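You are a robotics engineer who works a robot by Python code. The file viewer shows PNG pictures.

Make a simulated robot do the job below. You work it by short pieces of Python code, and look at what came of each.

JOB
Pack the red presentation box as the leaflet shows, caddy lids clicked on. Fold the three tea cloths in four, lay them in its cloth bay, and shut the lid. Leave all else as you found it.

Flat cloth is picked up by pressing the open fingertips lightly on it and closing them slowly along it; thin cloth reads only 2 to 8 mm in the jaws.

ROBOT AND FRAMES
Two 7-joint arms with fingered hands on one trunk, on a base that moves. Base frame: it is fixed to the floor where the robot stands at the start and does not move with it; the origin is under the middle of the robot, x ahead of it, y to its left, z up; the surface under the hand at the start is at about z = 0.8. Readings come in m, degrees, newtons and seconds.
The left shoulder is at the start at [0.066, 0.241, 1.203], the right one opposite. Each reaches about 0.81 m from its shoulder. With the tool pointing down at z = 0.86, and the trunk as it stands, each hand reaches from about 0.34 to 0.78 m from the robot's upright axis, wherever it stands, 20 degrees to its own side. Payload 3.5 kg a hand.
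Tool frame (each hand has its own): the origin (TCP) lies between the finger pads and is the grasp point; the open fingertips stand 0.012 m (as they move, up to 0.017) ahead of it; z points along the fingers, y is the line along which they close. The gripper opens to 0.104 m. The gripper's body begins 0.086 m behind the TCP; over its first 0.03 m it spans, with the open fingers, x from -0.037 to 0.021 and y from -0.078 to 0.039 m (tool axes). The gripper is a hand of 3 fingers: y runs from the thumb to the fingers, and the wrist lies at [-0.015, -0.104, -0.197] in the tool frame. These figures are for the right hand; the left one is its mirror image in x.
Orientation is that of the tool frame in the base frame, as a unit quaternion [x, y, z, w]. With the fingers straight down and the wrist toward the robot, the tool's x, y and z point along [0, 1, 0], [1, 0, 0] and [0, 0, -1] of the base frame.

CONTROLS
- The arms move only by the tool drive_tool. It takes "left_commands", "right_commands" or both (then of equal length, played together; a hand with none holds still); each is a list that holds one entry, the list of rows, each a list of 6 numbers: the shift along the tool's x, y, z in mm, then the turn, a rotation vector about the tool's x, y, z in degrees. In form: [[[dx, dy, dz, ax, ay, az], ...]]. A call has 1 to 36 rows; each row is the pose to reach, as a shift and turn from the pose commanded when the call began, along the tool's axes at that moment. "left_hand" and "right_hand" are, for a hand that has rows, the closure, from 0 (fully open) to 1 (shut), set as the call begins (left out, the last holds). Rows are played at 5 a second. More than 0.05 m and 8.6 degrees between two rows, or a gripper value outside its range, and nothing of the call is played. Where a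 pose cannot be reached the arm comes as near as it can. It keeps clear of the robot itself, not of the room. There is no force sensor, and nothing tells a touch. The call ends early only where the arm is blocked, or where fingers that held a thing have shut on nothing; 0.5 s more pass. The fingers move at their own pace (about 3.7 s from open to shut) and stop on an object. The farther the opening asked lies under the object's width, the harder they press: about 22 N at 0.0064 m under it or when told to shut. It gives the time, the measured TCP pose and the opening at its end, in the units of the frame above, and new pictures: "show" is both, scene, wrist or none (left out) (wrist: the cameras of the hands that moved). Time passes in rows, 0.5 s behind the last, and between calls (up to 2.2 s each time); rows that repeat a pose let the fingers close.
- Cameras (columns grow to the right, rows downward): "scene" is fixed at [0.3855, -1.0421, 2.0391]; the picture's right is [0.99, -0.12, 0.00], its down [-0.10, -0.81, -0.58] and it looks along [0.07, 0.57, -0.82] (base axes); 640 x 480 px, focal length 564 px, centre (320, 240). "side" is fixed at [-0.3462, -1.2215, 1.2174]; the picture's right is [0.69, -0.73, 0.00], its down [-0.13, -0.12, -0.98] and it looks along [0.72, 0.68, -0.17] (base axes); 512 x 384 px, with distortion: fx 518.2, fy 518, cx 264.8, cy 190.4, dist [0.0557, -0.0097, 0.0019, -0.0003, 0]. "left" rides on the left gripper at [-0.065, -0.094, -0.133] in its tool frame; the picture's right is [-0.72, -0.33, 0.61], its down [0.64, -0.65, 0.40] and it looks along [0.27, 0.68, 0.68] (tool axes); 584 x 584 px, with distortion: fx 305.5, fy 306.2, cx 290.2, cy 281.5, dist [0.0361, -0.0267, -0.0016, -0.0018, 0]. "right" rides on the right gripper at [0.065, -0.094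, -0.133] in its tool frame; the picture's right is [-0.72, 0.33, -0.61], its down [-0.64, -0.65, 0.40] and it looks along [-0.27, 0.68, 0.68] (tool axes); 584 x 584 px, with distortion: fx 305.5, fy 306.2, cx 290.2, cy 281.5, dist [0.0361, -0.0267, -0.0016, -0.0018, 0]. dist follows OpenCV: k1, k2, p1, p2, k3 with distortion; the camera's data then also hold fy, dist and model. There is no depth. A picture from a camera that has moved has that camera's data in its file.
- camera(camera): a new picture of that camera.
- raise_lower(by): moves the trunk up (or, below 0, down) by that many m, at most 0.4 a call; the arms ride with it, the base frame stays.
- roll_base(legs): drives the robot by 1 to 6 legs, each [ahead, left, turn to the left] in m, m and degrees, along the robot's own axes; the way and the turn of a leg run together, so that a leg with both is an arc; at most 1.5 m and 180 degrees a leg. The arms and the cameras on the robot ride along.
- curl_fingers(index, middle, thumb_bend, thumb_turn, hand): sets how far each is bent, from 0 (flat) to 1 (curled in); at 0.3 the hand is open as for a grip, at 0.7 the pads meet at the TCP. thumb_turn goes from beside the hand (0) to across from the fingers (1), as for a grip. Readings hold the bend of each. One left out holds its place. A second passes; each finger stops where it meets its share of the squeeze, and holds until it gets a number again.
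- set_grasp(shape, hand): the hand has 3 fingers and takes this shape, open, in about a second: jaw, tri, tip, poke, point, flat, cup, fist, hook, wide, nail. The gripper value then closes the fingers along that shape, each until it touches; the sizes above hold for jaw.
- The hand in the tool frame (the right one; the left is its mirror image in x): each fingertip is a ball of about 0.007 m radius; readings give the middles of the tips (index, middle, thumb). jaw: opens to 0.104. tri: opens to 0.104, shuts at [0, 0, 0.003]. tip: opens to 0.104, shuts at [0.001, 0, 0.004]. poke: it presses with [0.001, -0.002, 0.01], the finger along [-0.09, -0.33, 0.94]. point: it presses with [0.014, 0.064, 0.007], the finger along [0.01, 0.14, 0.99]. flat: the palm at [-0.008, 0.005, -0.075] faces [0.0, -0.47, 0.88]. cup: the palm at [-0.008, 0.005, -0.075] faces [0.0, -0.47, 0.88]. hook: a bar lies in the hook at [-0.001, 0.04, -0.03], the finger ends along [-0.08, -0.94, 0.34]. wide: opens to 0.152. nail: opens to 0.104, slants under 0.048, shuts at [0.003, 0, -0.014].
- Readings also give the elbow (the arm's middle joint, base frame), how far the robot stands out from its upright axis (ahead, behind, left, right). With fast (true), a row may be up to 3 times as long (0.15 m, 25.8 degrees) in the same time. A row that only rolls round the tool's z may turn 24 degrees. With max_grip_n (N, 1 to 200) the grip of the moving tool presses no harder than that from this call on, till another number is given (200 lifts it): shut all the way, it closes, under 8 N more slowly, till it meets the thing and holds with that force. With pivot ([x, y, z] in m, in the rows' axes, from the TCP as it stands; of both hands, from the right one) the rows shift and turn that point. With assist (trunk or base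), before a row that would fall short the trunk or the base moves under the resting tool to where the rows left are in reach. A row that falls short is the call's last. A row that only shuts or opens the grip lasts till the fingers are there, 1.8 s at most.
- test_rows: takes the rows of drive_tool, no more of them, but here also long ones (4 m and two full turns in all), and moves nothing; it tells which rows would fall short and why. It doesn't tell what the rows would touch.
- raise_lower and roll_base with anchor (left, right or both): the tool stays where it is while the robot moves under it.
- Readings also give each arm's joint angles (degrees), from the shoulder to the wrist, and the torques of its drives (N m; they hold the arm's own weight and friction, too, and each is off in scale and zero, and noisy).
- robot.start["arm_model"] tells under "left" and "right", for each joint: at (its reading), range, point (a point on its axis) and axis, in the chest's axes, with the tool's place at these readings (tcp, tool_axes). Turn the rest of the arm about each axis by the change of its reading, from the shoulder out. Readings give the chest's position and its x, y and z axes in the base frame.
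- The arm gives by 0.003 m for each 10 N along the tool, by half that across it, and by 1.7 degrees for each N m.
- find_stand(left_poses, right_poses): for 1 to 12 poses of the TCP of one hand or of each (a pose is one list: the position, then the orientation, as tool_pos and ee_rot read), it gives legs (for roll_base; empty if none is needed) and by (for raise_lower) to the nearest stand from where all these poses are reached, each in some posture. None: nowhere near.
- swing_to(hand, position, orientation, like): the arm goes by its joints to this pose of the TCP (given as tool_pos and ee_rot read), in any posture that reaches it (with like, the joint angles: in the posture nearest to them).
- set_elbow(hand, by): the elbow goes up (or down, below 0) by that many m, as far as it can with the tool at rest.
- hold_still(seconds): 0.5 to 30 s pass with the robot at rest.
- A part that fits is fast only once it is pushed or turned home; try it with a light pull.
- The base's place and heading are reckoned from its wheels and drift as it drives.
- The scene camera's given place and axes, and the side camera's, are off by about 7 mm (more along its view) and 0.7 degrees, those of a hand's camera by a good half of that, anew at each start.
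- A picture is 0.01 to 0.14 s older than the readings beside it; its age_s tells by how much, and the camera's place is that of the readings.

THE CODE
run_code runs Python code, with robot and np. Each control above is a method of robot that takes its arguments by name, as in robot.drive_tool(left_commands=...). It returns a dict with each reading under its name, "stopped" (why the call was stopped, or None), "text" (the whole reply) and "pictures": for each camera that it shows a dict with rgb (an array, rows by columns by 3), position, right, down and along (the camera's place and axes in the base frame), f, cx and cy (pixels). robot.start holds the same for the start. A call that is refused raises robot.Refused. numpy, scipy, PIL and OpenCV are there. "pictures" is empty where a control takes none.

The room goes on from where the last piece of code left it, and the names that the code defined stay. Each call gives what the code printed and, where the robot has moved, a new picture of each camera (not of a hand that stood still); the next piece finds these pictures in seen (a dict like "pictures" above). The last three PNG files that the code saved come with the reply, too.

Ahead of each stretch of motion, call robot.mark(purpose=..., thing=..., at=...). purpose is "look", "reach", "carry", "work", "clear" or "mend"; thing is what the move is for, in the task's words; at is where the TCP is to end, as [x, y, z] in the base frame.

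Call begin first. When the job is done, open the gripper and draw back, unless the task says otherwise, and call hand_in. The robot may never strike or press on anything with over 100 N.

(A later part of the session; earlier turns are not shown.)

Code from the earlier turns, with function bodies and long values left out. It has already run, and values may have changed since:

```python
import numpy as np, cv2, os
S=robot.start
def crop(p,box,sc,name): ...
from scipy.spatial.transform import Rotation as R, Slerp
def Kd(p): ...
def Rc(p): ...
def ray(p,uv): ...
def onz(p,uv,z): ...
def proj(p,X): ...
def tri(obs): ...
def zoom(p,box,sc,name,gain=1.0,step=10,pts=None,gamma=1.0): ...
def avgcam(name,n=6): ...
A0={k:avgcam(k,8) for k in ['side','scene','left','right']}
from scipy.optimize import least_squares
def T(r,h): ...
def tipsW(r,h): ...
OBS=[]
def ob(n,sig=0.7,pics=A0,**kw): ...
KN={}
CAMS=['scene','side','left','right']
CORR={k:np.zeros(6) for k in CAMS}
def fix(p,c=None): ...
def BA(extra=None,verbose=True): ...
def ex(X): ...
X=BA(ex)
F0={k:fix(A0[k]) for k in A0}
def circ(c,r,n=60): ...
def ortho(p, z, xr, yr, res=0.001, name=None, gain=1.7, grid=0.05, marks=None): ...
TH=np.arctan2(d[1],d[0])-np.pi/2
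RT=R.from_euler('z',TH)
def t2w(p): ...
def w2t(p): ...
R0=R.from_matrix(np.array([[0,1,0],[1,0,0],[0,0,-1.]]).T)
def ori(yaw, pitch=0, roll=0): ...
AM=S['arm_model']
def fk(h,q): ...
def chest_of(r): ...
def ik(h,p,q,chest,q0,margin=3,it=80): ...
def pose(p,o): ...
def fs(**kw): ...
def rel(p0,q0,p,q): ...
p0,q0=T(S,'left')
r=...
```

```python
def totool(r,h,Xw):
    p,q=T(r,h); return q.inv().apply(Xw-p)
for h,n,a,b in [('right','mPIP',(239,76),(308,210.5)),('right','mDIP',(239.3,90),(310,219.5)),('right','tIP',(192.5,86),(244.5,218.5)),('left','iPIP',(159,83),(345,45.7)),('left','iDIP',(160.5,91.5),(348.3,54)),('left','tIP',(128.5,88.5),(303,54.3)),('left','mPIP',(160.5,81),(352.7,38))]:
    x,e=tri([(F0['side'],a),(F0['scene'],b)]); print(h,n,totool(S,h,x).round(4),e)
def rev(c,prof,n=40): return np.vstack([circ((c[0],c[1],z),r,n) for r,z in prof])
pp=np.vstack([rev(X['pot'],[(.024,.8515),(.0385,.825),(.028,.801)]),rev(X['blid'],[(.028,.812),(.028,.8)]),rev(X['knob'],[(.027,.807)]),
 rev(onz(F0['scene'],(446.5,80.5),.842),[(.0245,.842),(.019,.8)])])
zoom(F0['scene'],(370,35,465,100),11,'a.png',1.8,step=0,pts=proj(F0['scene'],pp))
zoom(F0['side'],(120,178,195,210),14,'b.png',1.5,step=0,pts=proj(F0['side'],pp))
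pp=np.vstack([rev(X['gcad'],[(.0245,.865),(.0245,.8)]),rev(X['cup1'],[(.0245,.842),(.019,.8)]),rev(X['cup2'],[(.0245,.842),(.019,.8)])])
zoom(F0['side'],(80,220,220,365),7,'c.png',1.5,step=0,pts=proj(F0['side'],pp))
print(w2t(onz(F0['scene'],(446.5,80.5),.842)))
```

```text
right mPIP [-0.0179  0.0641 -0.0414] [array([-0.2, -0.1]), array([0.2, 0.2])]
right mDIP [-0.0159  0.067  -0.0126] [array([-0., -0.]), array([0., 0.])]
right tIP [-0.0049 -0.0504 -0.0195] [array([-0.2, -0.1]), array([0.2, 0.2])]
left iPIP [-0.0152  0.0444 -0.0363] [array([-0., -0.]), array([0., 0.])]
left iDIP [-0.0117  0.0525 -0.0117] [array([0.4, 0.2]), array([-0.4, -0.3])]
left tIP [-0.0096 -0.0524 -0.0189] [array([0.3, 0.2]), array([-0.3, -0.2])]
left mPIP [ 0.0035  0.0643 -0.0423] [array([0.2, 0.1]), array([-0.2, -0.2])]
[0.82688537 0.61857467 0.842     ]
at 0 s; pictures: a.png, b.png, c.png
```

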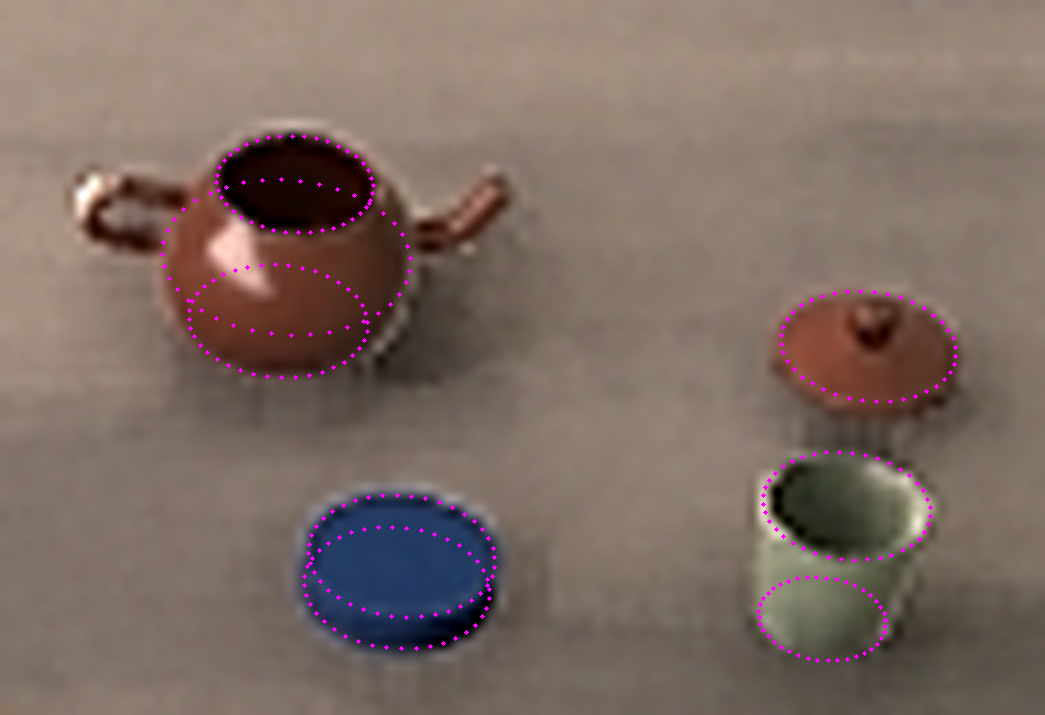

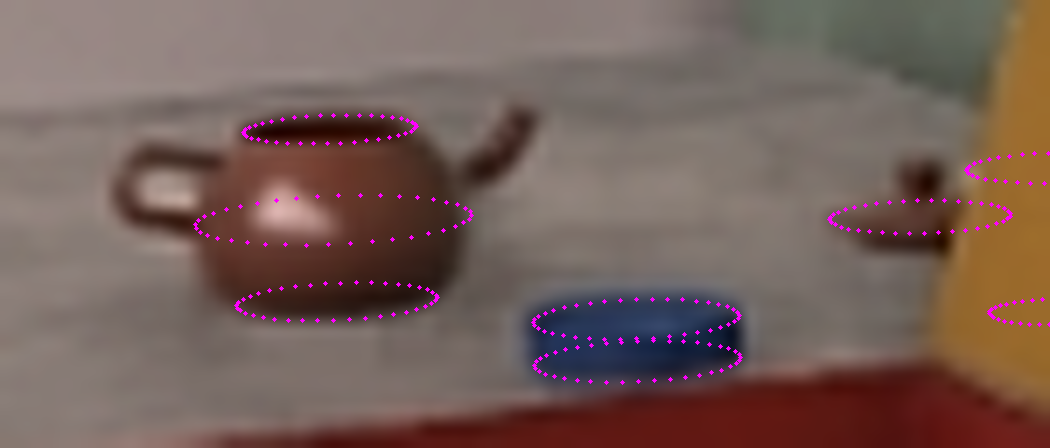

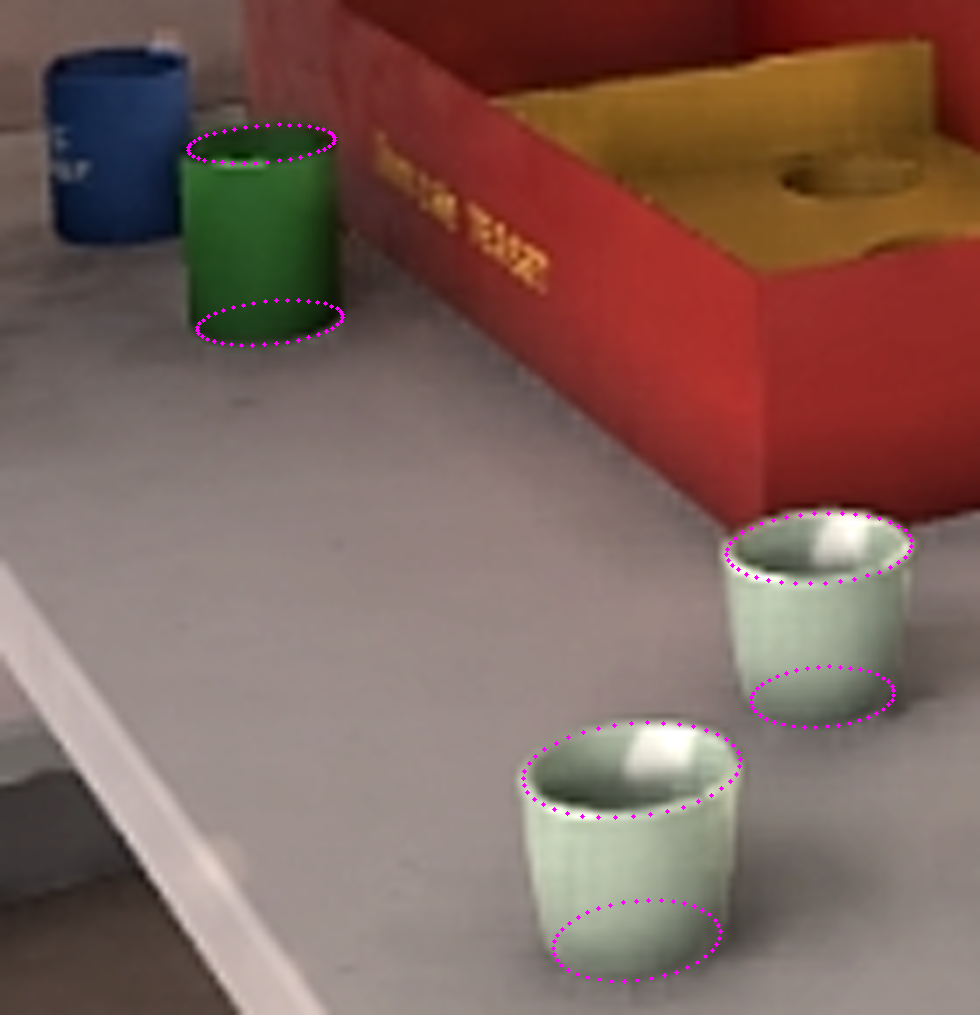

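```python
class St: pass
st=St(); st.r=S; st.D=np.zeros(3); st.log=[]   # D: odom = Rz(D2)*true + D01 (start frame)
def G():  # table -> odom
    return R.from_euler('z',st.D[2])*RT, np.array([st.D[0],st.D[1],0.])
def t2o(p): r,t=G(); return r.apply(np.array(p,float))+t
def o2t(p): r,t=G(); return r.inv().apply(np.array(p,float)-t)
def cur(h,r=None):
    p,q=T(r or st.r,h); return o2t(p),G()[0].inv()*q
def base(r=None):
    x,y,hd=(r or st.r)['robot x, y, heading']; p=o2t([x,y,0]); return np.array([p[0],p[1],hd-np.degrees(st.D[2]+TH)])
def ypr(q):
    y=q.apply([0,1,0]); yaw=np.degrees(np.arctan2(y[1],y[0])); e=(ori(yaw).inv()*q).as_euler('XYZ',degrees=True); return np.array([yaw,-e[0],e[1]])
def rep(r=None,hs=('left','right')):
    r=r or st.r
    print('t',r['t'],'stopped',r['stopped'],'base',base(r).round(3),'chest z',r['chest position'][2])
    for h in hs:
        p,q=cur(h,r); print(' ',h,p.round(4),ypr(q).round(1),'gap',r[h+'_finger_gap'],'q',r[h+'_joint angles'],'elb',o2t(r[h+'_elbow']).round(2))
def upd(r):
    st.r=r; st.log.append(r); return r
def dense(p0,q0,wps,blend):
    P=[np.array(p0,float)]+[np.array(w[0],float) for w in wps]; Q=[q0]
    for w in wps: Q.append(w[1] if len(w)>1 and w[1] is not None else Q[-1])
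    L=[max(np.linalg.norm(P[i+1]-P[i]),(Q[i].inv()*Q[i+1]).magnitude()*0.33,1e-6) for i in range(len(P)-1)]
    s=np.r_[0,np.cumsum(L)]; sl=Slerp(s,R.concatenate(Q)); P=np.array(P)
    lin=lambda u:np.array([np.interp(u,s,P[:,k]) for k in range(3)]).T
    u=np.linspace(0,s[-1],500); pts=lin(u)
    for i in range(1,len(P)-1):
        b=min(blend if np.isscalar(blend) else blend[i-1],L[i-1]/2,L[i]/2)
        if b<=0: continue
        m=np.abs(u-s[i])<b; t=((u[m]-s[i]+b)/(2*b))[:,None]
        pts[m]=(1-t)**2*lin(s[i]-b)+2*t*(1-t)*P[i]+t*t*lin(s[i]+b)
    qs=sl(np.clip(u,0,s[-1]))
    ds=np.maximum(np.linalg.norm(np.diff(pts,axis=0),axis=1),(qs[:-1].inv()*qs[1:]).magnitude()*0.33)+1e-12
    return np.r_[0,np.cumsum(ds)],pts,qs
def profile(Ltot,v,v0,v1,acc=0.014):
    n=1
    while True:
        i=np.arange(n); w=np.minimum(v,np.minimum(v0+acc*i,v1+acc*(n-1-i)*np.minimum(1,0.35+0.2*(n-1-i))))
        if w.sum()>=Ltot: return np.cumsum(w)/w.sum()
        n+=1
def plan(moves,v=0.045,v0=0.014,v1=0.008,blend=0.05,hold=0,starts=None):
    Dn={h:dense(*(starts[h] if starts and h in starts else cur(h)),w,blend) for h,w in moves.items()}
    f=profile(max(d[0][-1] for d in Dn.values()),v,v0,v1); f=np.r_[f,np.ones(hold)]
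    out={}
    for h,(s,pts,qs) in Dn.items():
        u=np.clip(f*s[-1],0,s[-1]); out[h]=(np.array([np.interp(u,s,pts[:,k]) for k in range(3)]).T,Slerp(s,qs)(u))
    return out
def rows_of(pl,starts=None):
    kw={}
    for h,(P,Q) in pl.items():
        p0,q0=starts[h] if starts and h in starts else cur(h); kw[h+'_commands']=[[rel(p0,q0,P[i],Q[i]) for i in range(len(P))]]
    return kw
def chk(starts=None,**kw):
    moves={h:kw.pop(h) for h in('left','right') if h in kw}
    k=rows_of(plan(moves,starts=starts,**kw),starts); print('rows',len(list(k.values())[0][0]),robot.test_rows(**k)['text'])
def go(gl=None,gr=None,n=None,test=True,starts=None,quiet=False,**kw):
    moves={h:kw.pop(h) for h in('left','right') if h in kw}
    k=rows_of(plan(moves,starts=starts,**kw),starts)
    if test:
        t=robot.test_rows(**k)['text']
        if 'every row is in reach' not in t: raise RuntimeError(t)
    if gl is not None:k['left_hand']=float(gl)
    if gr is not None:k['right_hand']=float(gr)
    if n is not None:k['max_grip_n']=n
    r=upd(robot.drive_tool(**k))
    if not quiet: rep(r,list(moves))
    if r['stopped']: print(r['text'])
    return r
def grip(h,g,n=None,rows=1):
    k={h+'_commands':[[[0,0,0,0,0,0]]*rows],h+'_hand':float(g)}
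    if n is not None:k['max_grip_n']=n
    r=upd(robot.drive_tool(**k)); rep(r,[h]); print('  tips',r[h+'_fingertips'],r[h+'_bend']); return r
def mark(purpose,thing,at): robot.mark(purpose=purpose,thing=thing,at=[round(float(v),3) for v in t2o(at)])
def chest_at(a,l,hd,dz=0):
    rz=R.from_euler('z',hd,degrees=True); return np.array([a,l,0])+rz.apply([0.0458,0,1.206+dz]),rz*R.from_euler('y',7.31,degrees=True)
def reach(h,stance,p,q,show=True,N=25):
    ch=chest_at(*stance); lo,hi=np.array(AM[h]['range']).T; rng=np.random.default_rng(0); sol=[]
    for i in range(N):
        x,e,pts=ik(h,np.array(p,float),q,ch,np.array([50,40,-30,60,60,-30,30])+rng.normal(0,35,7))
        if e<1e-3: sol.append((np.min(np.minimum(x-lo,hi-x)[[0,1,2,4,5,6]]),x,pts))
    if not sol: print(h,p,'NO'); return
    sol.sort(key=lambda s:-s[0]); m,x,pts=sol[0]
    if show: print(h,p,ypr(q).round(),'margin',round(m),x.round(),'elbow',pts[3].round(2),'n',len(sol))
    return x
for stn in [(0,.78,50),(0,.78,45),(0,.78,55)]:
    for yw in (0,10,20): reach('right',stn,(.838,.741,.822),ori(yw))
reach('left',(-.01,.6,-10),(.655,.737,.832),ori(-58))
reach('left',(-.06,-.15,0),(.533,-.167,.835),ori(20))
reach('left',(-.06,-.2,0),(.533,-.167,.835),ori(20))
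reach('right',(-.06,-.15,0),(.533,-.167,.87),ori(10))
rep()
```

```text
right (0.838, 0.741, 0.822) [0. 0. 0.] margin 73 [ 60.  67. -72.  55.  56. -42.  55.] elbow [0.51 0.6  1.12] n 24
right (0.838, 0.741, 0.822) [10.  0.  0.] margin 77 [ 54.  67. -62.  53.  62. -38.  37.] elbow [0.5  0.59 1.12] n 24
right (0.838, 0.741, 0.822) [20.  0.  0.] margin 80 [ 52.  67. -59.  50.  75. -34.  15.] elbow [0.5  0.59 1.11] n 24
right (0.838, 0.741, 0.822) [0. 0. 0.] margin 72 [ 65.  57. -73.  48.  55. -43.  51.] elbow [0.5  0.6  1.11] n 24
right (0.838, 0.741, 0.822) [10.  0.  0.] margin 75 [ 60.  57. -61.  47.  59. -40.  32.] elbow [0.5 0.6 1.1] n 24
right (0.838, 0.741, 0.822) [20.  0.  0.] margin 78 [ 60.  57. -61.  43.  72. -37.  11.] elbow [0.5 0.6 1.1] n 24
right (0.838, 0.741, 0.822) [0. 0. 0.] margin 73 [ 41.  73. -52.  59.  54. -42.  56.] elbow [0.51 0.6  1.12] n 23
right (0.838, 0.741, 0.822) [10.  0.  0.] margin 75 [ 30.  71. -34.  58.  59. -40.  36.] elbow [0.5  0.59 1.11] n 23
right (0.838, 0.741, 0.822) [20.  0.  0.] margin 77 [ 27.  70. -27.  54.  69. -38.  14.] elbow [0.5  0.59 1.1 ] n 23
left (0.655, 0.737, 0.832) [-58.   0.   0.] margin 58 [ 74.  35. -80.  53. 102. -46. -43.] elbow [0.36 0.93 1.1 ] n 24
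left (0.533, -0.167, 0.835) [20.  0.  0.] margin 19 [ 74.  -4. -88.  58.  31. -78.  90.] elbow [0.28 0.04 1.09] n 23
left (0.533, -0.167, 0.835) [20.  0.  0.] margin 29 [ 73.   6. -86.  69.  30. -80.  89.] elbow [0.28 0.04 1.08] n 22
right (0.533, -0.167, 0.87) [10.  0.  0.] margin 37 [ 81.  14. -93.  78.  42. -62.  67.] elbow [ 0.29 -0.44  1.12] n 21
t 0.0 stopped None base [ 1.0000e-03 -1.0000e-03  1.5025e+01] chest z 1.206
  left [0.4853 0.1951 1.2124] [15.1 -0.1  0.1] gap 0.1037 q [118.4, 22.1, -77.6, 94.3, 75.8, -97.3, 69.7] elb [0.24 0.4  1.31]
  right [ 0.4567 -0.296   1.2128] [14.9  0.   0. ] gap 0.1035 q [40.8, 126.5, -11.0, 121.2, 117.2, -60.6, 21.5] elb [ 0.12 -0.47  1.36]
at 0 s; pictures: none, as the robot has not moved
```

```python
def roll(a,l,hd,order='tr'):
    b=base(); legs=[]; dh=hd-b[2]; d=np.array([a-b[0],l-b[1],0])
    if order=='tr':
        v=R.from_euler('z',-b[2],degrees=True).apply(d); legs=[[v[0],v[1],0],[0,0,dh]]
    elif order=='rt':
        v=R.from_euler('z',-hd,degrees=True).apply(d); legs=[[0,0,dh],[v[0],v[1],0]]
    else:
        th=np.radians(dh); k=1 if abs(th)<1e-6 else (th/2)/np.sin(th/2)
        v=R.from_euler('z',-(b[2]+dh/2),degrees=True).apply(d)*k; legs=[[v[0],v[1],dh]]
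    legs=[[round(float(x),4) for x in g] for g in legs if np.hypot(g[0],g[1])>.003 or abs(g[2])>.8]
    r=upd(robot.roll_base(legs=legs)); print(legs); rep(r)
    if r['stopped']: print(r['text'])
    return r
def cam(name,n=3):
    p=avgcam(name,n); p['name']=name; p['r']=st.r; p['stance']=st.stance; return p
def tab(p,D=None):
    # corrected picture with its pose in the table frame
    q=fix(p); q=dict(q)
    if p['name'] in('left','right'):
        D=STD[p.get('stance',0)] if D is None else D
        r=R.from_euler('z',D[2])*RT; t=np.array([D[0],D[1],0.])
    else: r=RT;t=np.zeros(3)
    q['position']=r.inv().apply(q['position']-t)
    for k in('right','down','along'): q[k]=r.inv().apply(q[k])
    return q
STD={0:np.zeros(3)}; st.stance=0
def newstance():
    st.stance=max(STD)+1; STD[st.stance]=st.D.copy()
mark('reach','teapot lid',(.838,.741,.822))
r=roll(-.012,.78,50); newstance()
print(r['text'])
```

```text
[[0.1897, 0.7575, 0.0], [0.0, 0.0, 34.9753]]
t 8.6 stopped stopped in leg 1: the robot was blocked (the scanner: something stands in an arm's way); the commanded pose is now the measured one base [-1.5000e-02  7.5000e-01  1.5025e+01] chest z 1.206
  left [0.4714 0.9506 1.2124] [15.1 -0.1  0.1] gap 0.1037 q [118.4, 22.1, -77.6, 94.3, 75.8, -97.3, 69.7] elb [0.22 1.16 1.31]
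  right [0.443  0.4595 1.2129] [14.9  0.   0. ] gap 0.1035 q [40.8, 126.5, -11.0, 121.2, 117.2, -60.6, 21.5] elb [0.1  0.28 1.36]
t: 8.6
left_tool_pos: [0.7003, 0.7971, 1.2124]
left_ee_rot: [0.706, 0.708, 0.0, -0.001]
left_finger_gap: 0.1037
left_shape: jaw
left_bend: [0.3, 0.3, 0.3, 0.97]
left_fingertips: [[-0.0054, 0.0583, 0.0029], [0.0109, 0.0588, 0.0036], [0.0006, -0.0588, 0.0019]]
left_joint angles: [118.4, 22.1, -77.6, 94.3, 75.8, -97.3, 69.7]
left_joint torques: [15.67, -0.63, 5.39, -1.83, -0.73, 0.18, -0.03]
left_elbow: [0.515, 1.062, 1.314]
right_tool_pos: [0.5464, 0.3299, 1.2129]
right_ee_rot: [0.707, 0.707, 0.0, 0.0]
right_finger_gap: 0.1035
right_shape: jaw
right_bend: [0.3, 0.3, 0.3, 0.97]
right_fingertips: [[0.0066, 0.0573, 0.0035], [-0.0107, 0.059, 0.0043], [-0.0002, -0.059, 0.0012]]
right_joint angles: [40.8, 126.5, -11.0, 121.2, 117.2, -60.6, 21.5]
right_joint torques: [1.17, 7.21, 4.8, -4.73, -0.07, 0.39, -0.1]
right_elbow: [0.174, 0.247, 1.365]
trunk travel left (down, up): [-0.3, 0.454]
robot x, y, heading: [0.179, 0.7284, 0.1]
stands out: [0.6, 0.24, 0.39, 0.56]
chest position: [0.227, 0.7334, 1.206]
chest axes: [[0.9919, 0.0005, -0.1273], [-0.0005, 1.0, 0.0], [0.1273, 0.0001, 0.9919]]
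stopped in leg 1: the robot was blocked (the scanner: something stands in an arm's way); the commanded pose is now the measured one
t: 8.6
left_tool_pos: [0.7003, 0.7971, 1.2124]
left_ee_rot: [0.706, 0.708, 0.0, -0.001]
left_finger_gap: 0.1037
left_shape: jaw
left_bend: [0.3, 0.3, 0.3, 0.97]
left_fingertips: [[-0.0054, 0.0583, 0.0029], [0.0109, 0.0588, 0.0036], [0.0006, -0.0588, 0.0019]]
left_joint angles: [118.4, 22.1, -77.6, 94.3, 75.8, -97.3, 69.7]
left_joint torques: [15.67, -0.63, 5.39, -1.83, -0.73, 0.18, -0.03]
left_elbow: [0.515, 1.062, 1.314]
right_tool_pos: [0.5464, 0.3299, 1.2129]
right_ee_rot: [0.707, 0.707, 0.0, 0.0]
right_finger_gap: 0.1035
right_shape: jaw
right_bend: [0.3, 0.3, 0.3, 0.97]
right_fingertips: [[0.0066, 0.0573, 0.0035], [-0.0107, 0.059, 0.0043], [-0.0002, -0.059, 0.0012]]
right_joint angles: [40.8, 126.5, -11.0, 121.2, 117.2, -60.6, 21.5]
right_joint torques: [1.17, 7.21, 4.8, -4.73, -0.07, 0.39, -0.1]
right_elbow: [0.174, 0.247, 1.365]
trunk travel left (down, up): [-0.3, 0.454]
robot x, y, heading: [0.179, 0.7284, 0.1]
stands out: [0.6, 0.24, 0.39, 0.56]
chest position: [0.227, 0.7334, 1.206]
chest axes: [[0.9919, 0.0005, -0.1273], [-0.0005, 1.0, 0.0], [0.1273, 0.0001, 0.9919]]
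stopped in leg 1: the robot was blocked (the scanner: something stands in an arm's way); the commanded pose is now the measured one
at 9 s; pictures: scene, right, left, side
```

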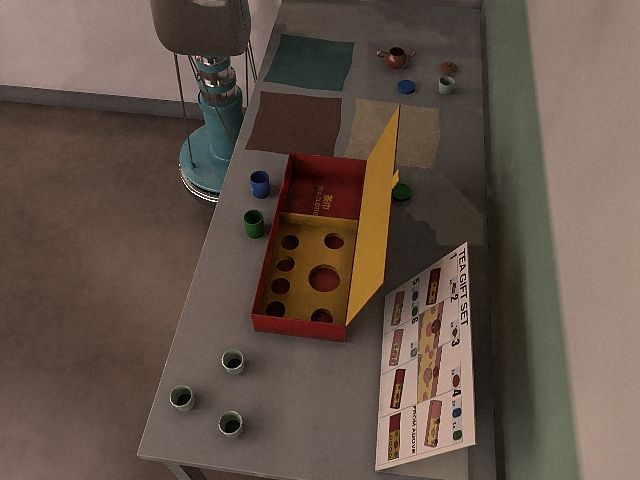

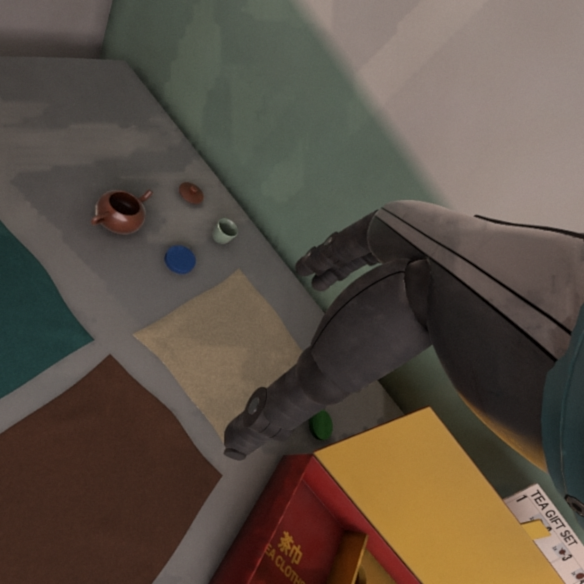

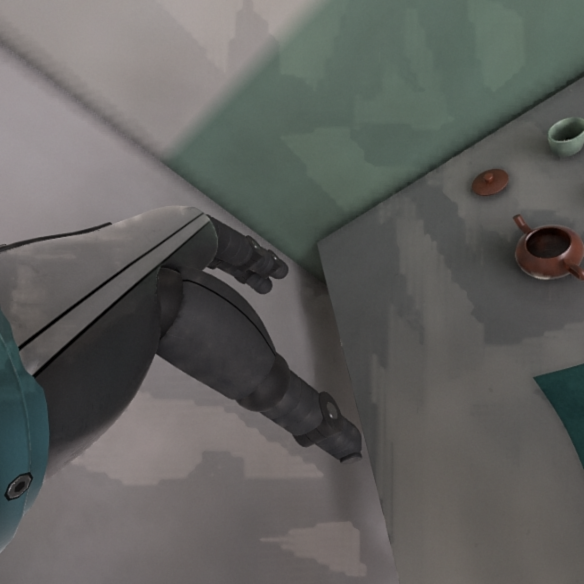

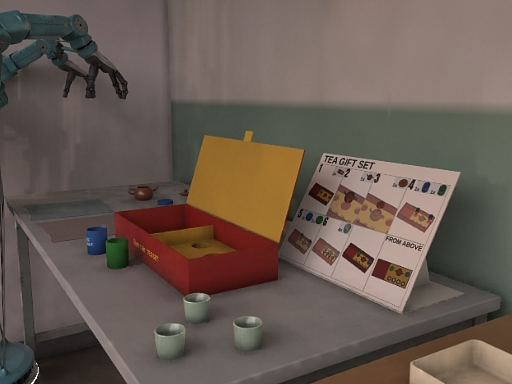

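```python
for k in A0: A0[k]['stance']=0
A1={k:cam(k,5) for k in CAMS}
for uv in [(0,99),(100,109),(150,114),(240,123)]: print(onz(tab(A1['scene']),uv,0).round(3))
print(onz(tab(A1['left']),(317,243),.8),onz(tab(A1['left']),(395,583),.8),onz(tab(A1['right']),(123,60),.8))
zoom(A1['right'],(60,150,330,400),4,'a.png',1.7,step=10)
zoom(A1['left'],(444,100,584,400),4,'b.png',1.7,step=10)
zoom(A1['right'],(180,380,480,584),4,'c.png',1.7,step=10)
```

```text
[-1.433  1.213  0.   ]
[-0.864  1.21   0.   ]
[-0.587  1.208  0.   ]
[-0.099  1.206  0.   ]
[0.93866582 1.1157165  0.8       ] [0.29381991 1.12294561 0.8       ] [0.93560155 1.11463245 0.8       ]
at 9 s; pictures: a.png, b.png, c.png
```

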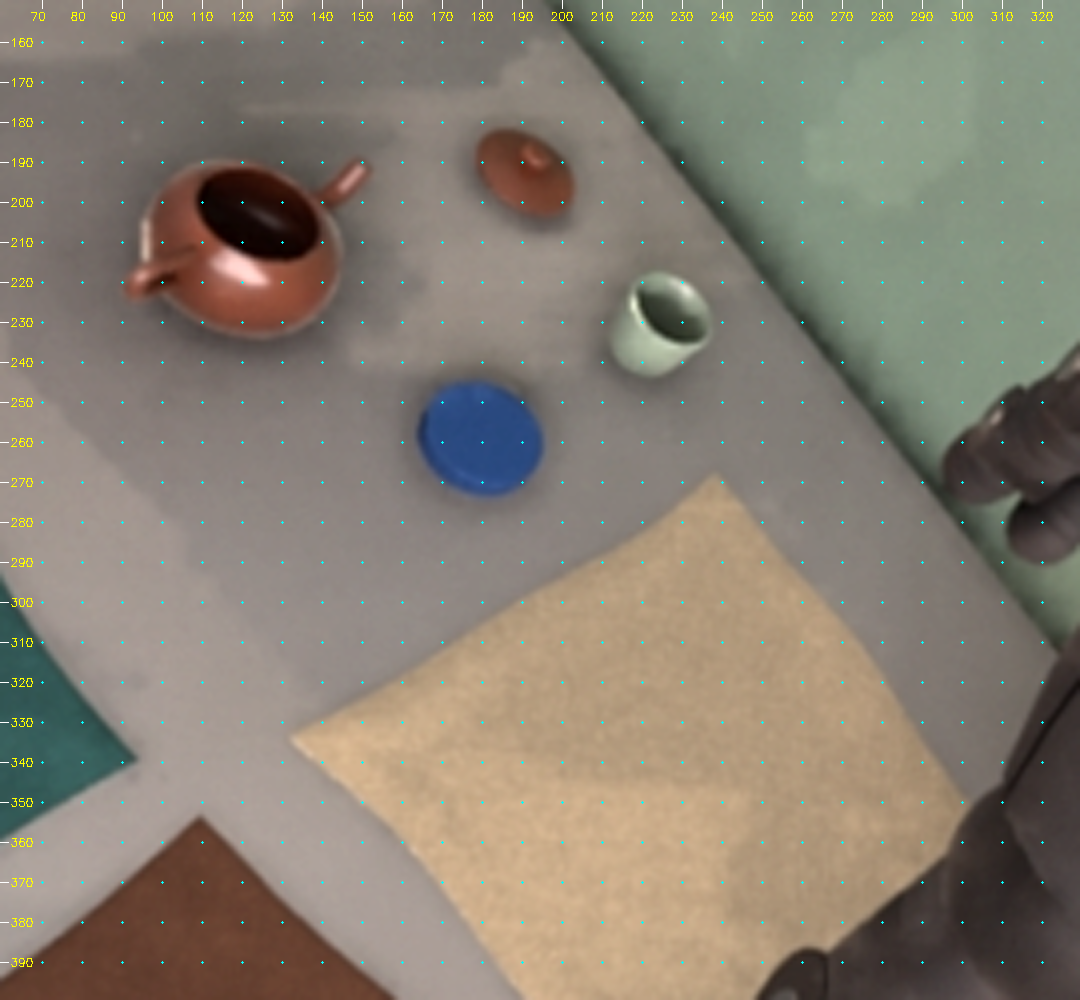

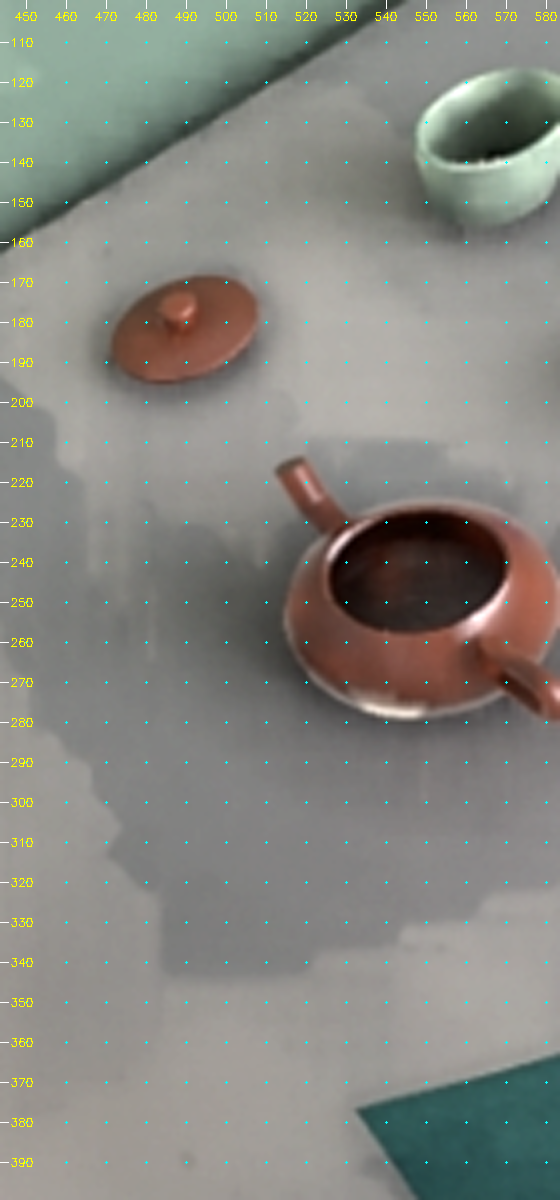

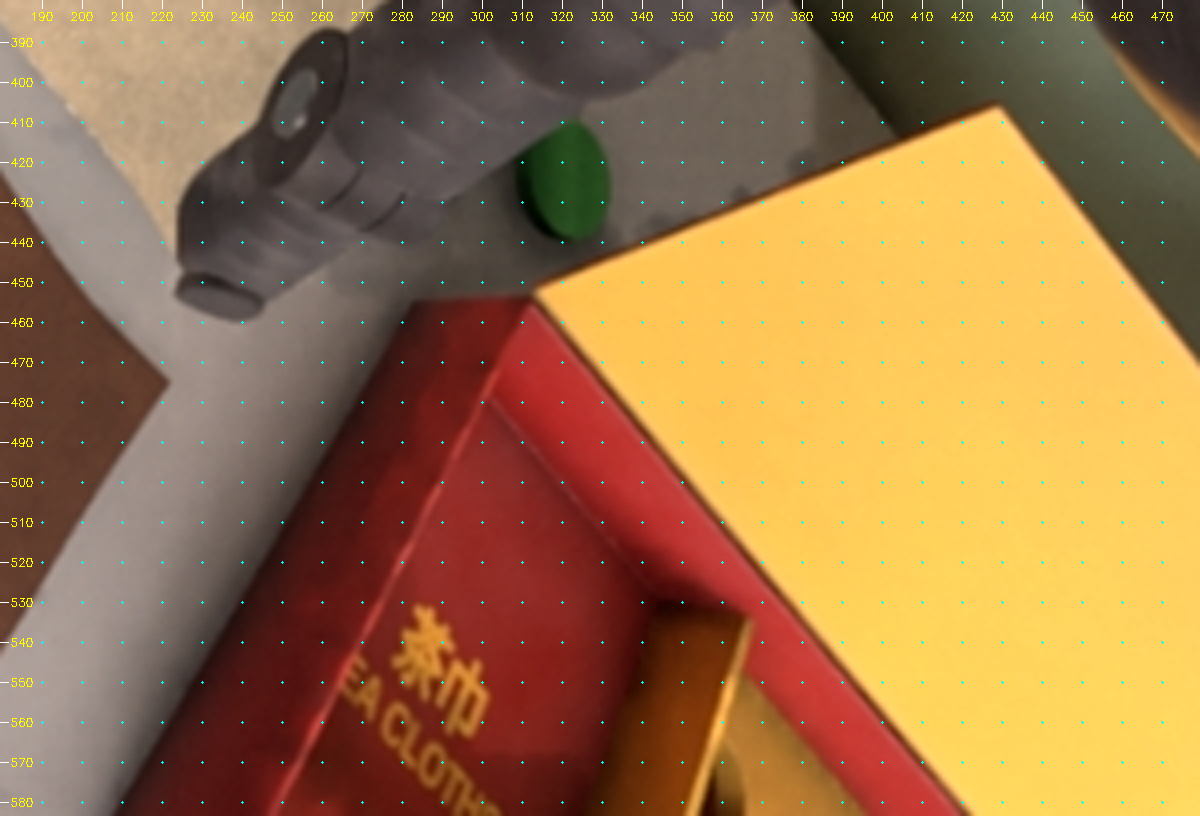

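```python
KN={k:w2t(v) for k,v in KN.items()}
XT={k:w2t(v) for k,v in X.items()}
ob('pot',0.5,A1,right=(124.2,202.7),left=(548,242))
ob('spout',0.7,A1,right=(150,191),left=(516,216))
ob('knob',0.5,A1,right=(193.5,188.5),left=(488,176))
ob('cup4',0.5,A1,right=(227.2,227),left=(568,129),scene=(446.5,80.5))
ob('plid',0.5,A1,right=(190.7,192.7),left=(489.5,181.7),scene=(448.5,66.7))
ob('blid',0.7,A1,right=(180.5,257.5))
ob('be1',0.7,A1,right=(238.5,267.5))
ob('be0',0.7,A1,right=(132,334.5),scene=(355.7,97.5))
ob('te1',0.7,A1,right=(94,339.3))
ob('br1',0.7,A1,right=(109.5,353.3))
ob('br2',0.7,A1,right=(222,475)); ob('br2',0.7,A0,left=(412,418))
ob('te2',0.7,A1,left=(532.5,377)); ob('te2',0.7,A0,left=(187.5,476))
ob('LL',0.7,A1,right=(429.5,406)); ob('BL',1.2,A1,right=(312,454)); ob('DB',1.2,A1,right=(366.5,534))
ob('glid',0.7,A1,right=(322.3,424),scene=(401.3,190.5))
ob('BLb',0.7,A1,right=(283,454.5))
ob('bcad',0.7,A1,scene=(259,177),side=(96.7,229))
def pf(p,c,D):
    M=Rc(p); M2=M@R.from_rotvec(c[3:]).as_matrix(); pos=np.array(p['position'])+M@c[:3]
    if p['name'] in('left','right'):
        r=R.from_euler('z',D[2]+TH).as_matrix(); pos=r.T@(pos-np.array([D[0],D[1],0]))
    else: r=RT.as_matrix(); pos=r.T@pos
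    return pos,r.T@M2
def pj(p,pos,M,Xs):
    c=(np.atleast_2d(Xs)-pos)@M; K,d=Kd(p); x=c[:,0]/c[:,2];y=c[:,1]/c[:,2];r2=x*x+y*y;k=1+d[0]*r2+d[1]*r2*r2
    return np.c_[K[0,0]*(x*k+2*d[2]*x*y+d[3]*(r2+2*x*x))+K[0,2],K[1,1]*(y*k+d[2]*(r2+2*y*y)+2*d[3]*x*y)+K[1,2]]
EDG=[]  # (name, picture, uv points, sigma, radius key)
RAD={}
def BA2(extra=None,show=None,verbose=True):
    cnt={}
    for o in OBS: cnt[o[0]]=cnt.get(o[0],0)+1
    names=sorted({n for n in cnt if n not in KN and (cnt[n]>1 or n in XT)}|{e[0] for e in EDG})
    for n in names:
        if n not in XT: XT[n]=tri([(tab(o[1]),o[2]) for o in OBS if o[0]==n])[0]
    sts=[s for s in sorted(STD) if s>0]; rk=sorted({e[4] for e in EDG})
    x0=np.r_[np.concatenate([CORR[k] for k in CAMS]),np.ravel([STD[s] for s in sts]),[RAD[k] for k in rk],np.ravel([XT[n] for n in names])]
    pics={}
    for o in OBS:
        if o[0] in names or o[0] in KN: pics.setdefault(id(o[1]),[o[1],[],[]])[1].append(o)
    for e in EDG: pics.setdefault(id(e[1]),[e[1],[],[]])[2].append((e,cv2.undistortPoints(np.array(e[2],float).reshape(-1,1,2),*Kd(e[1])).reshape(-1,2)))
    i1=24+3*len(sts); i2=i1+len(rk); Xp=x0[i2:].copy()
    def f(x,det=False):
        C={k:x[6*i:6*i+6] for i,k in enumerate(CAMS)}; Ds=dict(zip(sts,x[24:i1].reshape(-1,3)));Ds[0]=np.zeros(3)
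        Rd=dict(zip(rk,x[i1:i2])); X=dict(zip(names,x[i2:].reshape(-1,3)));X.update(KN); r=[]
        for p,os_,es in pics.values():
            pos,M=pf(p,C[p['name']],Ds[p.get('stance',0)])
            if os_:
                e=pj(p,pos,M,np.array([X[o[0]] for o in os_]))-np.array([o[2] for o in os_]); s=np.array([o[3] for o in os_])
                if det and verbose:
                    for o,ee in zip(os_,e):
                        if np.abs(ee).max()>1.8*o[3]: print('  res',o[0],p['name'],p.get('stance'),ee.round(1))
                r.append((e/s[:,None]).ravel())
            for e,nn in es:
                v=np.c_[nn,np.ones(len(nn))]@M.T; c=X[e[0]]; t=(c[2]-pos[2])/v[:,2]; W=pos+v*t[:,None]
                d=(np.linalg.norm((W-c)[:,:2],axis=1)-Rd[e[4]])/t*p['f']
                if det and verbose and np.sqrt(np.mean(d**2))>0.7: print('  edge',e[0],p['name'],p.get('stance'),np.sqrt(np.mean(d**2)).round(2))
                r.append(d/e[3]/np.sqrt(max(1,len(nn)/6)))
        for k in CAMS:
            m=1 if k in('scene','side') else .55
            r.append(C[k][:3]/(np.array([.005,.005,.009])*m));r.append(C[k][3:]/np.radians(.5*m))
        for s in sts: r.append((Ds[s]-Ds[s-1])/np.array([.03,.03,.03]))
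        r.append((x[i2:]-Xp)/0.1)
        if extra: r.append(np.array(extra(X)))
        return (C,Ds,Rd,X) if det else np.concatenate(r)
    s=least_squares(f,x0,loss='soft_l1',x_scale=1e-3,max_nfev=30)
    C,Ds,Rd,X=f(s.x,True); CORR.update(C);STD.update(Ds);XT.update(X);RAD.update(Rd); st.D=STD[st.stance].copy()
    if verbose:
        for k in CAMS: print(k,(C[k][:3]*1000).round(1),np.degrees(C[k][3:]).round(2))
        print('D',(st.D[:2]*1000).round(1),np.degrees(st.D[2]).round(2),{k:round(v,4) for k,v in Rd.items()})
        for n in (show or names): print(n,X[n].round(4))
def ex(X):
    r=[(X[a][2]-X['FL'][2])/.001 for a in('FR','BL','BR')]
    r+=[(X[a][2]-X['br1'][2])/.001 for a in('te1','be1','be2','be0','br2','te2')]+[(X['br1'][2]-X['BRb'][2]-.0015)/.002]
    r+=[(X[a][2]-X['hP'][2])/.0005 for a in('hG','hB','h2','h3','h4')]
    r+=[(X[a][2]-X['cup1'][2])/.0005 for a in('cup2','cup3','cup4')]+[(X['LL'][2]-X['LR'][2])/.001,(X['glid'][2]-X['blid'][2])/.0005,(X['gcad'][2]-X['bcad'][2])/.0005]
    r+=list((X['knob']-X['plid'])[:2]/.0003)
    return r
BA2(ex); rep()
for yw in (-25,-35,-45): reach('right',tuple(base()),(.655,.737,.832),ori(yw))
for stn in [(-.01,.62,-45),(-.01,.65,-45),(-.01,.65,-50)]: reach('left',stn,(.838,.741,.822),ori(-10))
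```

```text
scene [-3.2 -0.4 -0.6] [ 0.26 -0.46  0.04]
side [-0.2  3.9 -0.8] [-0.29  0.32  0.01]
left [-0.8  0.4 -2. ] [-0.25 -0.13 -0.19]
right [-2.9  0.7 -5.4] [ 0.08 -0.14  0.45]
D [-2.4  6.5] 0.12 {}
BL [0.6035 0.1913 0.8853]
BR [ 0.6037 -0.3257  0.8854]
BRb [ 0.604  -0.3245  0.7995]
DB [ 0.5997 -0.003   0.8589]
FL [0.3857 0.1916 0.8856]
FR [ 0.3857 -0.3261  0.8862]
LL [0.6728 0.1922 1.0944]
LR [ 0.6724 -0.327   1.0943]
TL [ 0.6811 -0.0502  1.1217]
TR [ 0.6817 -0.0856  1.1219]
bcad [0.3129 0.1061 0.8641]
be0 [0.5378 0.5445 0.8006]
be1 [0.8109 0.5336 0.8006]
be2 [0.8011 0.2641 0.8005]
blid [0.699  0.6159 0.8121]
br1 [0.4943 0.5396 0.8006]
br2 [0.5009 0.2705 0.8007]
cup1 [ 0.3592 -0.4219  0.8411]
cup2 [ 0.2672 -0.5203  0.8411]
cup3 [ 0.3871 -0.5618  0.8411]
cup4 [0.8255 0.6192 0.8411]
gcad [ 0.3254 -0.0332  0.8641]
glid [0.7096 0.1548 0.8121]
h2 [ 0.4279 -0.1383  0.8218]
h3 [ 0.4277 -0.2062  0.8219]
h4 [ 0.428  -0.274   0.8219]
hB [ 0.5429 -0.2806  0.8218]
hG [ 0.5436 -0.0489  0.8219]
hP [ 0.5327 -0.1668  0.8219]
knob [0.838  0.7373 0.8215]
plid [0.838  0.7374 0.8057]
pot [0.6555 0.7394 0.8502]
spout [0.7186 0.7485 0.8477]
te1 [0.4907 0.571  0.8008]
te2 [0.504  0.8415 0.8006]
t 8.6 stopped stopped in leg 1: the robot was blocked (the scanner: something stands in an arm's way); the commanded pose is now the measured one base [-9.0000e-03  7.4400e-01  1.4903e+01] chest z 1.206
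  left [0.4774 0.9439 1.2124] [15.  -0.1  0.1] gap 0.1037 q [118.4, 22.1, -77.6, 94.3, 75.8, -97.3, 69.7] elb [0.23 1.15 1.31]
  right [0.448  0.4529 1.2129] [14.8  0.   0. ] gap 0.1035 q [40.8, 126.5, -11.0, 121.2, 117.2, -60.6, 21.5] elb [0.11 0.28 1.37]
right (0.655, 0.737, 0.832) [-25.   0.   0.] margin 39 [ 79.  17. -94.  62.  40. -76.  97.] elbow [0.4  0.55 1.11] n 23
right (0.655, 0.737, 0.832) [-35.   0.   0.] margin 35 [ 80.  12. -94.  55.  42. -80. 103.] elbow [0.4  0.57 1.11] n 23
right (0.655, 0.737, 0.832) [-45.   0.   0.] margin 30 [ 80.   7. -93.  46.  44. -83. 108.] elbow [0.4  0.6  1.11] n 23
left (0.838, 0.741, 0.822) [-10.   0.   0.] margin 79 [ 56.  63. -60.  41.  74. -36.  15.] elbow [0.48 0.83 1.11] n 24
left (0.838, 0.741, 0.822) [-10.   0.   0.] margin 78 [ 58.  60. -60.  42.  69. -37.  20.] elbow [0.48 0.85 1.11] n 24
left (0.838, 0.741, 0.822) [-10.   0.   0.] margin 78 [ 47.  69. -54.  48.  71. -35.  24.] elbow [0.49 0.86 1.11] n 23
at 9 s; pictures: none, as the robot has not moved
```

```python
ortho(tab(A1['right']),0.84,(0.57,0.75),(0.65,0.83),0.0003,'a.png',grid=0.02)
ortho(tab(A1['left']),0.84,(0.57,0.75),(0.65,0.83),0.0003,'b.png',grid=0.02)
W=[((.62,.70,1.02),ori(-27)),((.6555,.7394,.915),ori(-33))]
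chk(right=W+[((.6555,.7394,.832),ori(-33))],blend=.08)
mark('reach','teapot',(.6555,.7394,.832))
r=go(right=W,blend=.08)
```

```text
rows 16 right hand would fall short: row 10, 11, 12, 13, 14, 15, 16 (row 10: joint 1, 2 at its end (1 is at the shoulder); short by 0.033 m and 3.0 degrees; another posture of the arm reaches the last pose; with assist the robot looks for a place from which the rows are in reach)
right fingertips at the last pose, as now bent (base frame): [[0.864, 0.515, 0.829], [0.852, 0.503, 0.828], [0.78, 0.598, 0.83]]
Traceback (most recent call last):
  File "code16", line 7, in <module>
    r=go(right=W,blend=.08)
  File "code12", line 62, in go
    if 'every row is in reach' not in t: raise RuntimeError(t)
                                         ^^^^^^^^^^^^^^^^^^^^^
RuntimeError: right hand would fall short: row 10, 11, 12, 13, 14 (row 10: joint 1, 2 at its end (1 is at the shoulder); short by 0.037 m and 3.0 degrees; another posture of the arm reaches the last pose; with assist the robot looks for a place from which the rows are in reach)
right fingertips at the last pose, as now bent (base frame): [[0.863, 0.515, 0.912], [0.852, 0.503, 0.911], [0.78, 0.598, 0.913]]
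at 9 s; pictures: scene, side, a.png, b.png
```

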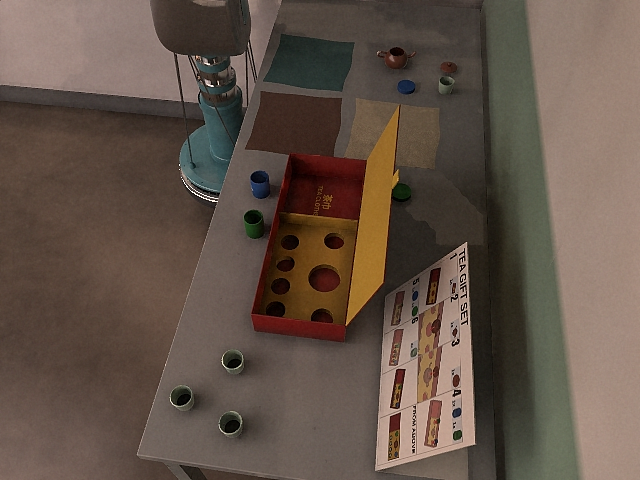

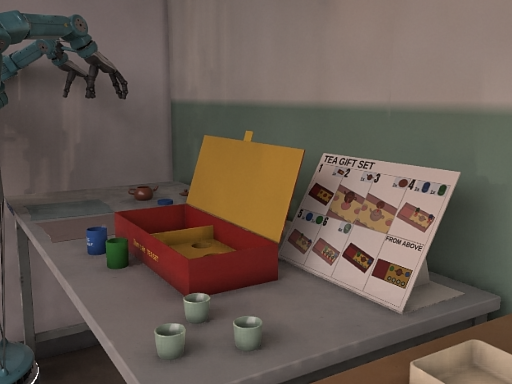

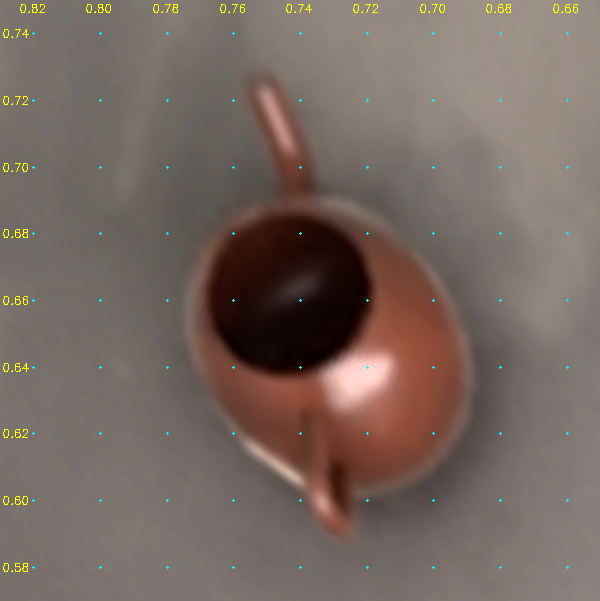

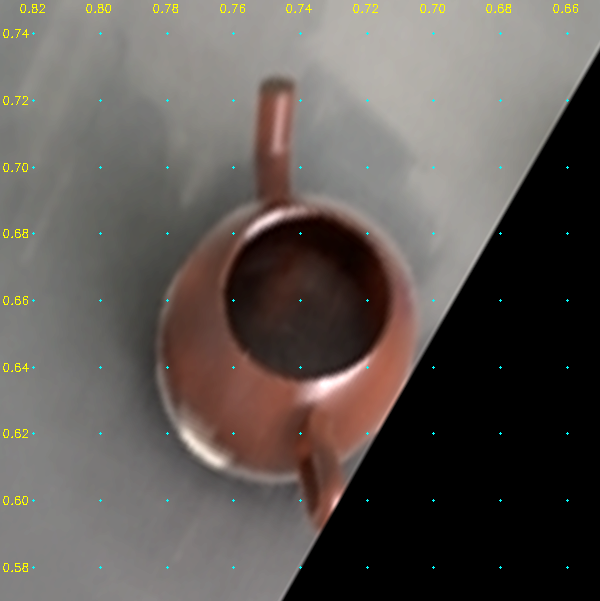

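```python
def chestT(r=None):
    cp,cr=chest_of(r or st.r); return o2t(cp),G()[0].inv()*cr
def simswing(h,q1,n=9):
    q0=np.array(st.r[h+'_joint angles']); cp,cr=chestT()
    for t in np.linspace(0,1,n):
        P,M,pts,ax=fk(h,q0+(q1-q0)*t); print(round(t,2),'tcp',(cp+cr.apply(P)).round(3),'wr',(cp+cr.apply(pts[6])).round(2),'elb',(cp+cr.apply(pts[3])).round(2),ypr(cr*R.from_matrix(M)).round())
def swing(h,p,q,like):
    r=upd(robot.swing_to(hand=h,position=[float(v) for v in t2o(p)],orientation=[float(v) for v in (G()[0]*q).as_quat()],like=[float(v) for v in like])); rep(r,[h])
    if r['stopped']: print(r['text'])
    return r
q1,e,_=ik('right',np.array((.6555,.7394,.93)),ori(-33),chestT(),[80,15,-80,60,42,-80,100]); print(q1.round(),e)
simswing('right',q1)
```

```text
[ 85.  18. -83.  68.  41. -93.  97.] 6.411634215328923e-05
0.0 tcp [0.448 0.453 1.213] wr [0.38 0.42 1.37] elb [0.11 0.28 1.36] [15.  0.  0.]
0.12 tcp [0.486 0.423 1.176] wr [0.42 0.37 1.33] elb [0.14 0.25 1.3 ] [ 4. -1. 11.]
0.25 tcp [0.525 0.418 1.12 ] wr [0.47 0.36 1.27] elb [0.19 0.24 1.25] [-4. -7. 19.]
0.38 tcp [0.56  0.44  1.056] wr [0.51 0.37 1.21] elb [0.24 0.26 1.19] [-11. -15.  22.]
0.5 tcp [0.589 0.486 0.996] wr [0.56 0.42 1.15] elb [0.29 0.29 1.16] [-16. -22.  21.]
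0.62 tcp [0.61  0.546 0.948] wr [0.59 0.5  1.11] elb [0.34 0.34 1.13] [-22. -25.  15.]
0.75 tcp [0.627 0.612 0.918] wr [0.6  0.58 1.08] elb [0.38 0.4  1.12] [-28. -23.   8.]
0.88 tcp [0.641 0.676 0.91 ] wr [0.6  0.68 1.08] elb [0.4  0.47 1.13] [-31. -14.   2.]
1.0 tcp [0.655 0.739 0.93 ] wr [0.59 0.77 1.08] elb [0.41 0.55 1.14] [-33.   0.   0.]
at 9 s; pictures: none, as the robot has not moved
```

```python
mark('reach','teapot',(.6555,.7394,.832))
r=swing('right',(.6555,.7394,.93),ori(-33),q1)
chk(right=[((.6555,.7394,.832),None)])
B1=cam('right',4)
mk=np.vstack([circ(XT['pot'],.0245),circ(XT['plid'],.028),circ(XT['cup4'],.025),circ(XT['blid'],.029)])
zoom(B1,(0,0,584,584),2,'a.png',1.6,step=20,pts=proj(tab(B1),mk))
```

```text
t 12.4 stopped None base [-9.0000e-03  7.4400e-01  1.4903e+01] chest z 1.2069
  right [0.6557 0.7396 0.9302] [-33.3  -0.   -0.1] gap 0.1037 q [86.0, 17.6, -85.5, 67.1, 43.1, -91.9, 97.8] elb [0.41 0.55 1.15]
rows 6 every row is in reach
right fingertips at the last pose, as now bent (base frame): [[0.864, 0.515, 0.829], [0.852, 0.503, 0.828], [0.781, 0.597, 0.83]]
at 12 s; pictures: scene, right, side, a.png
```

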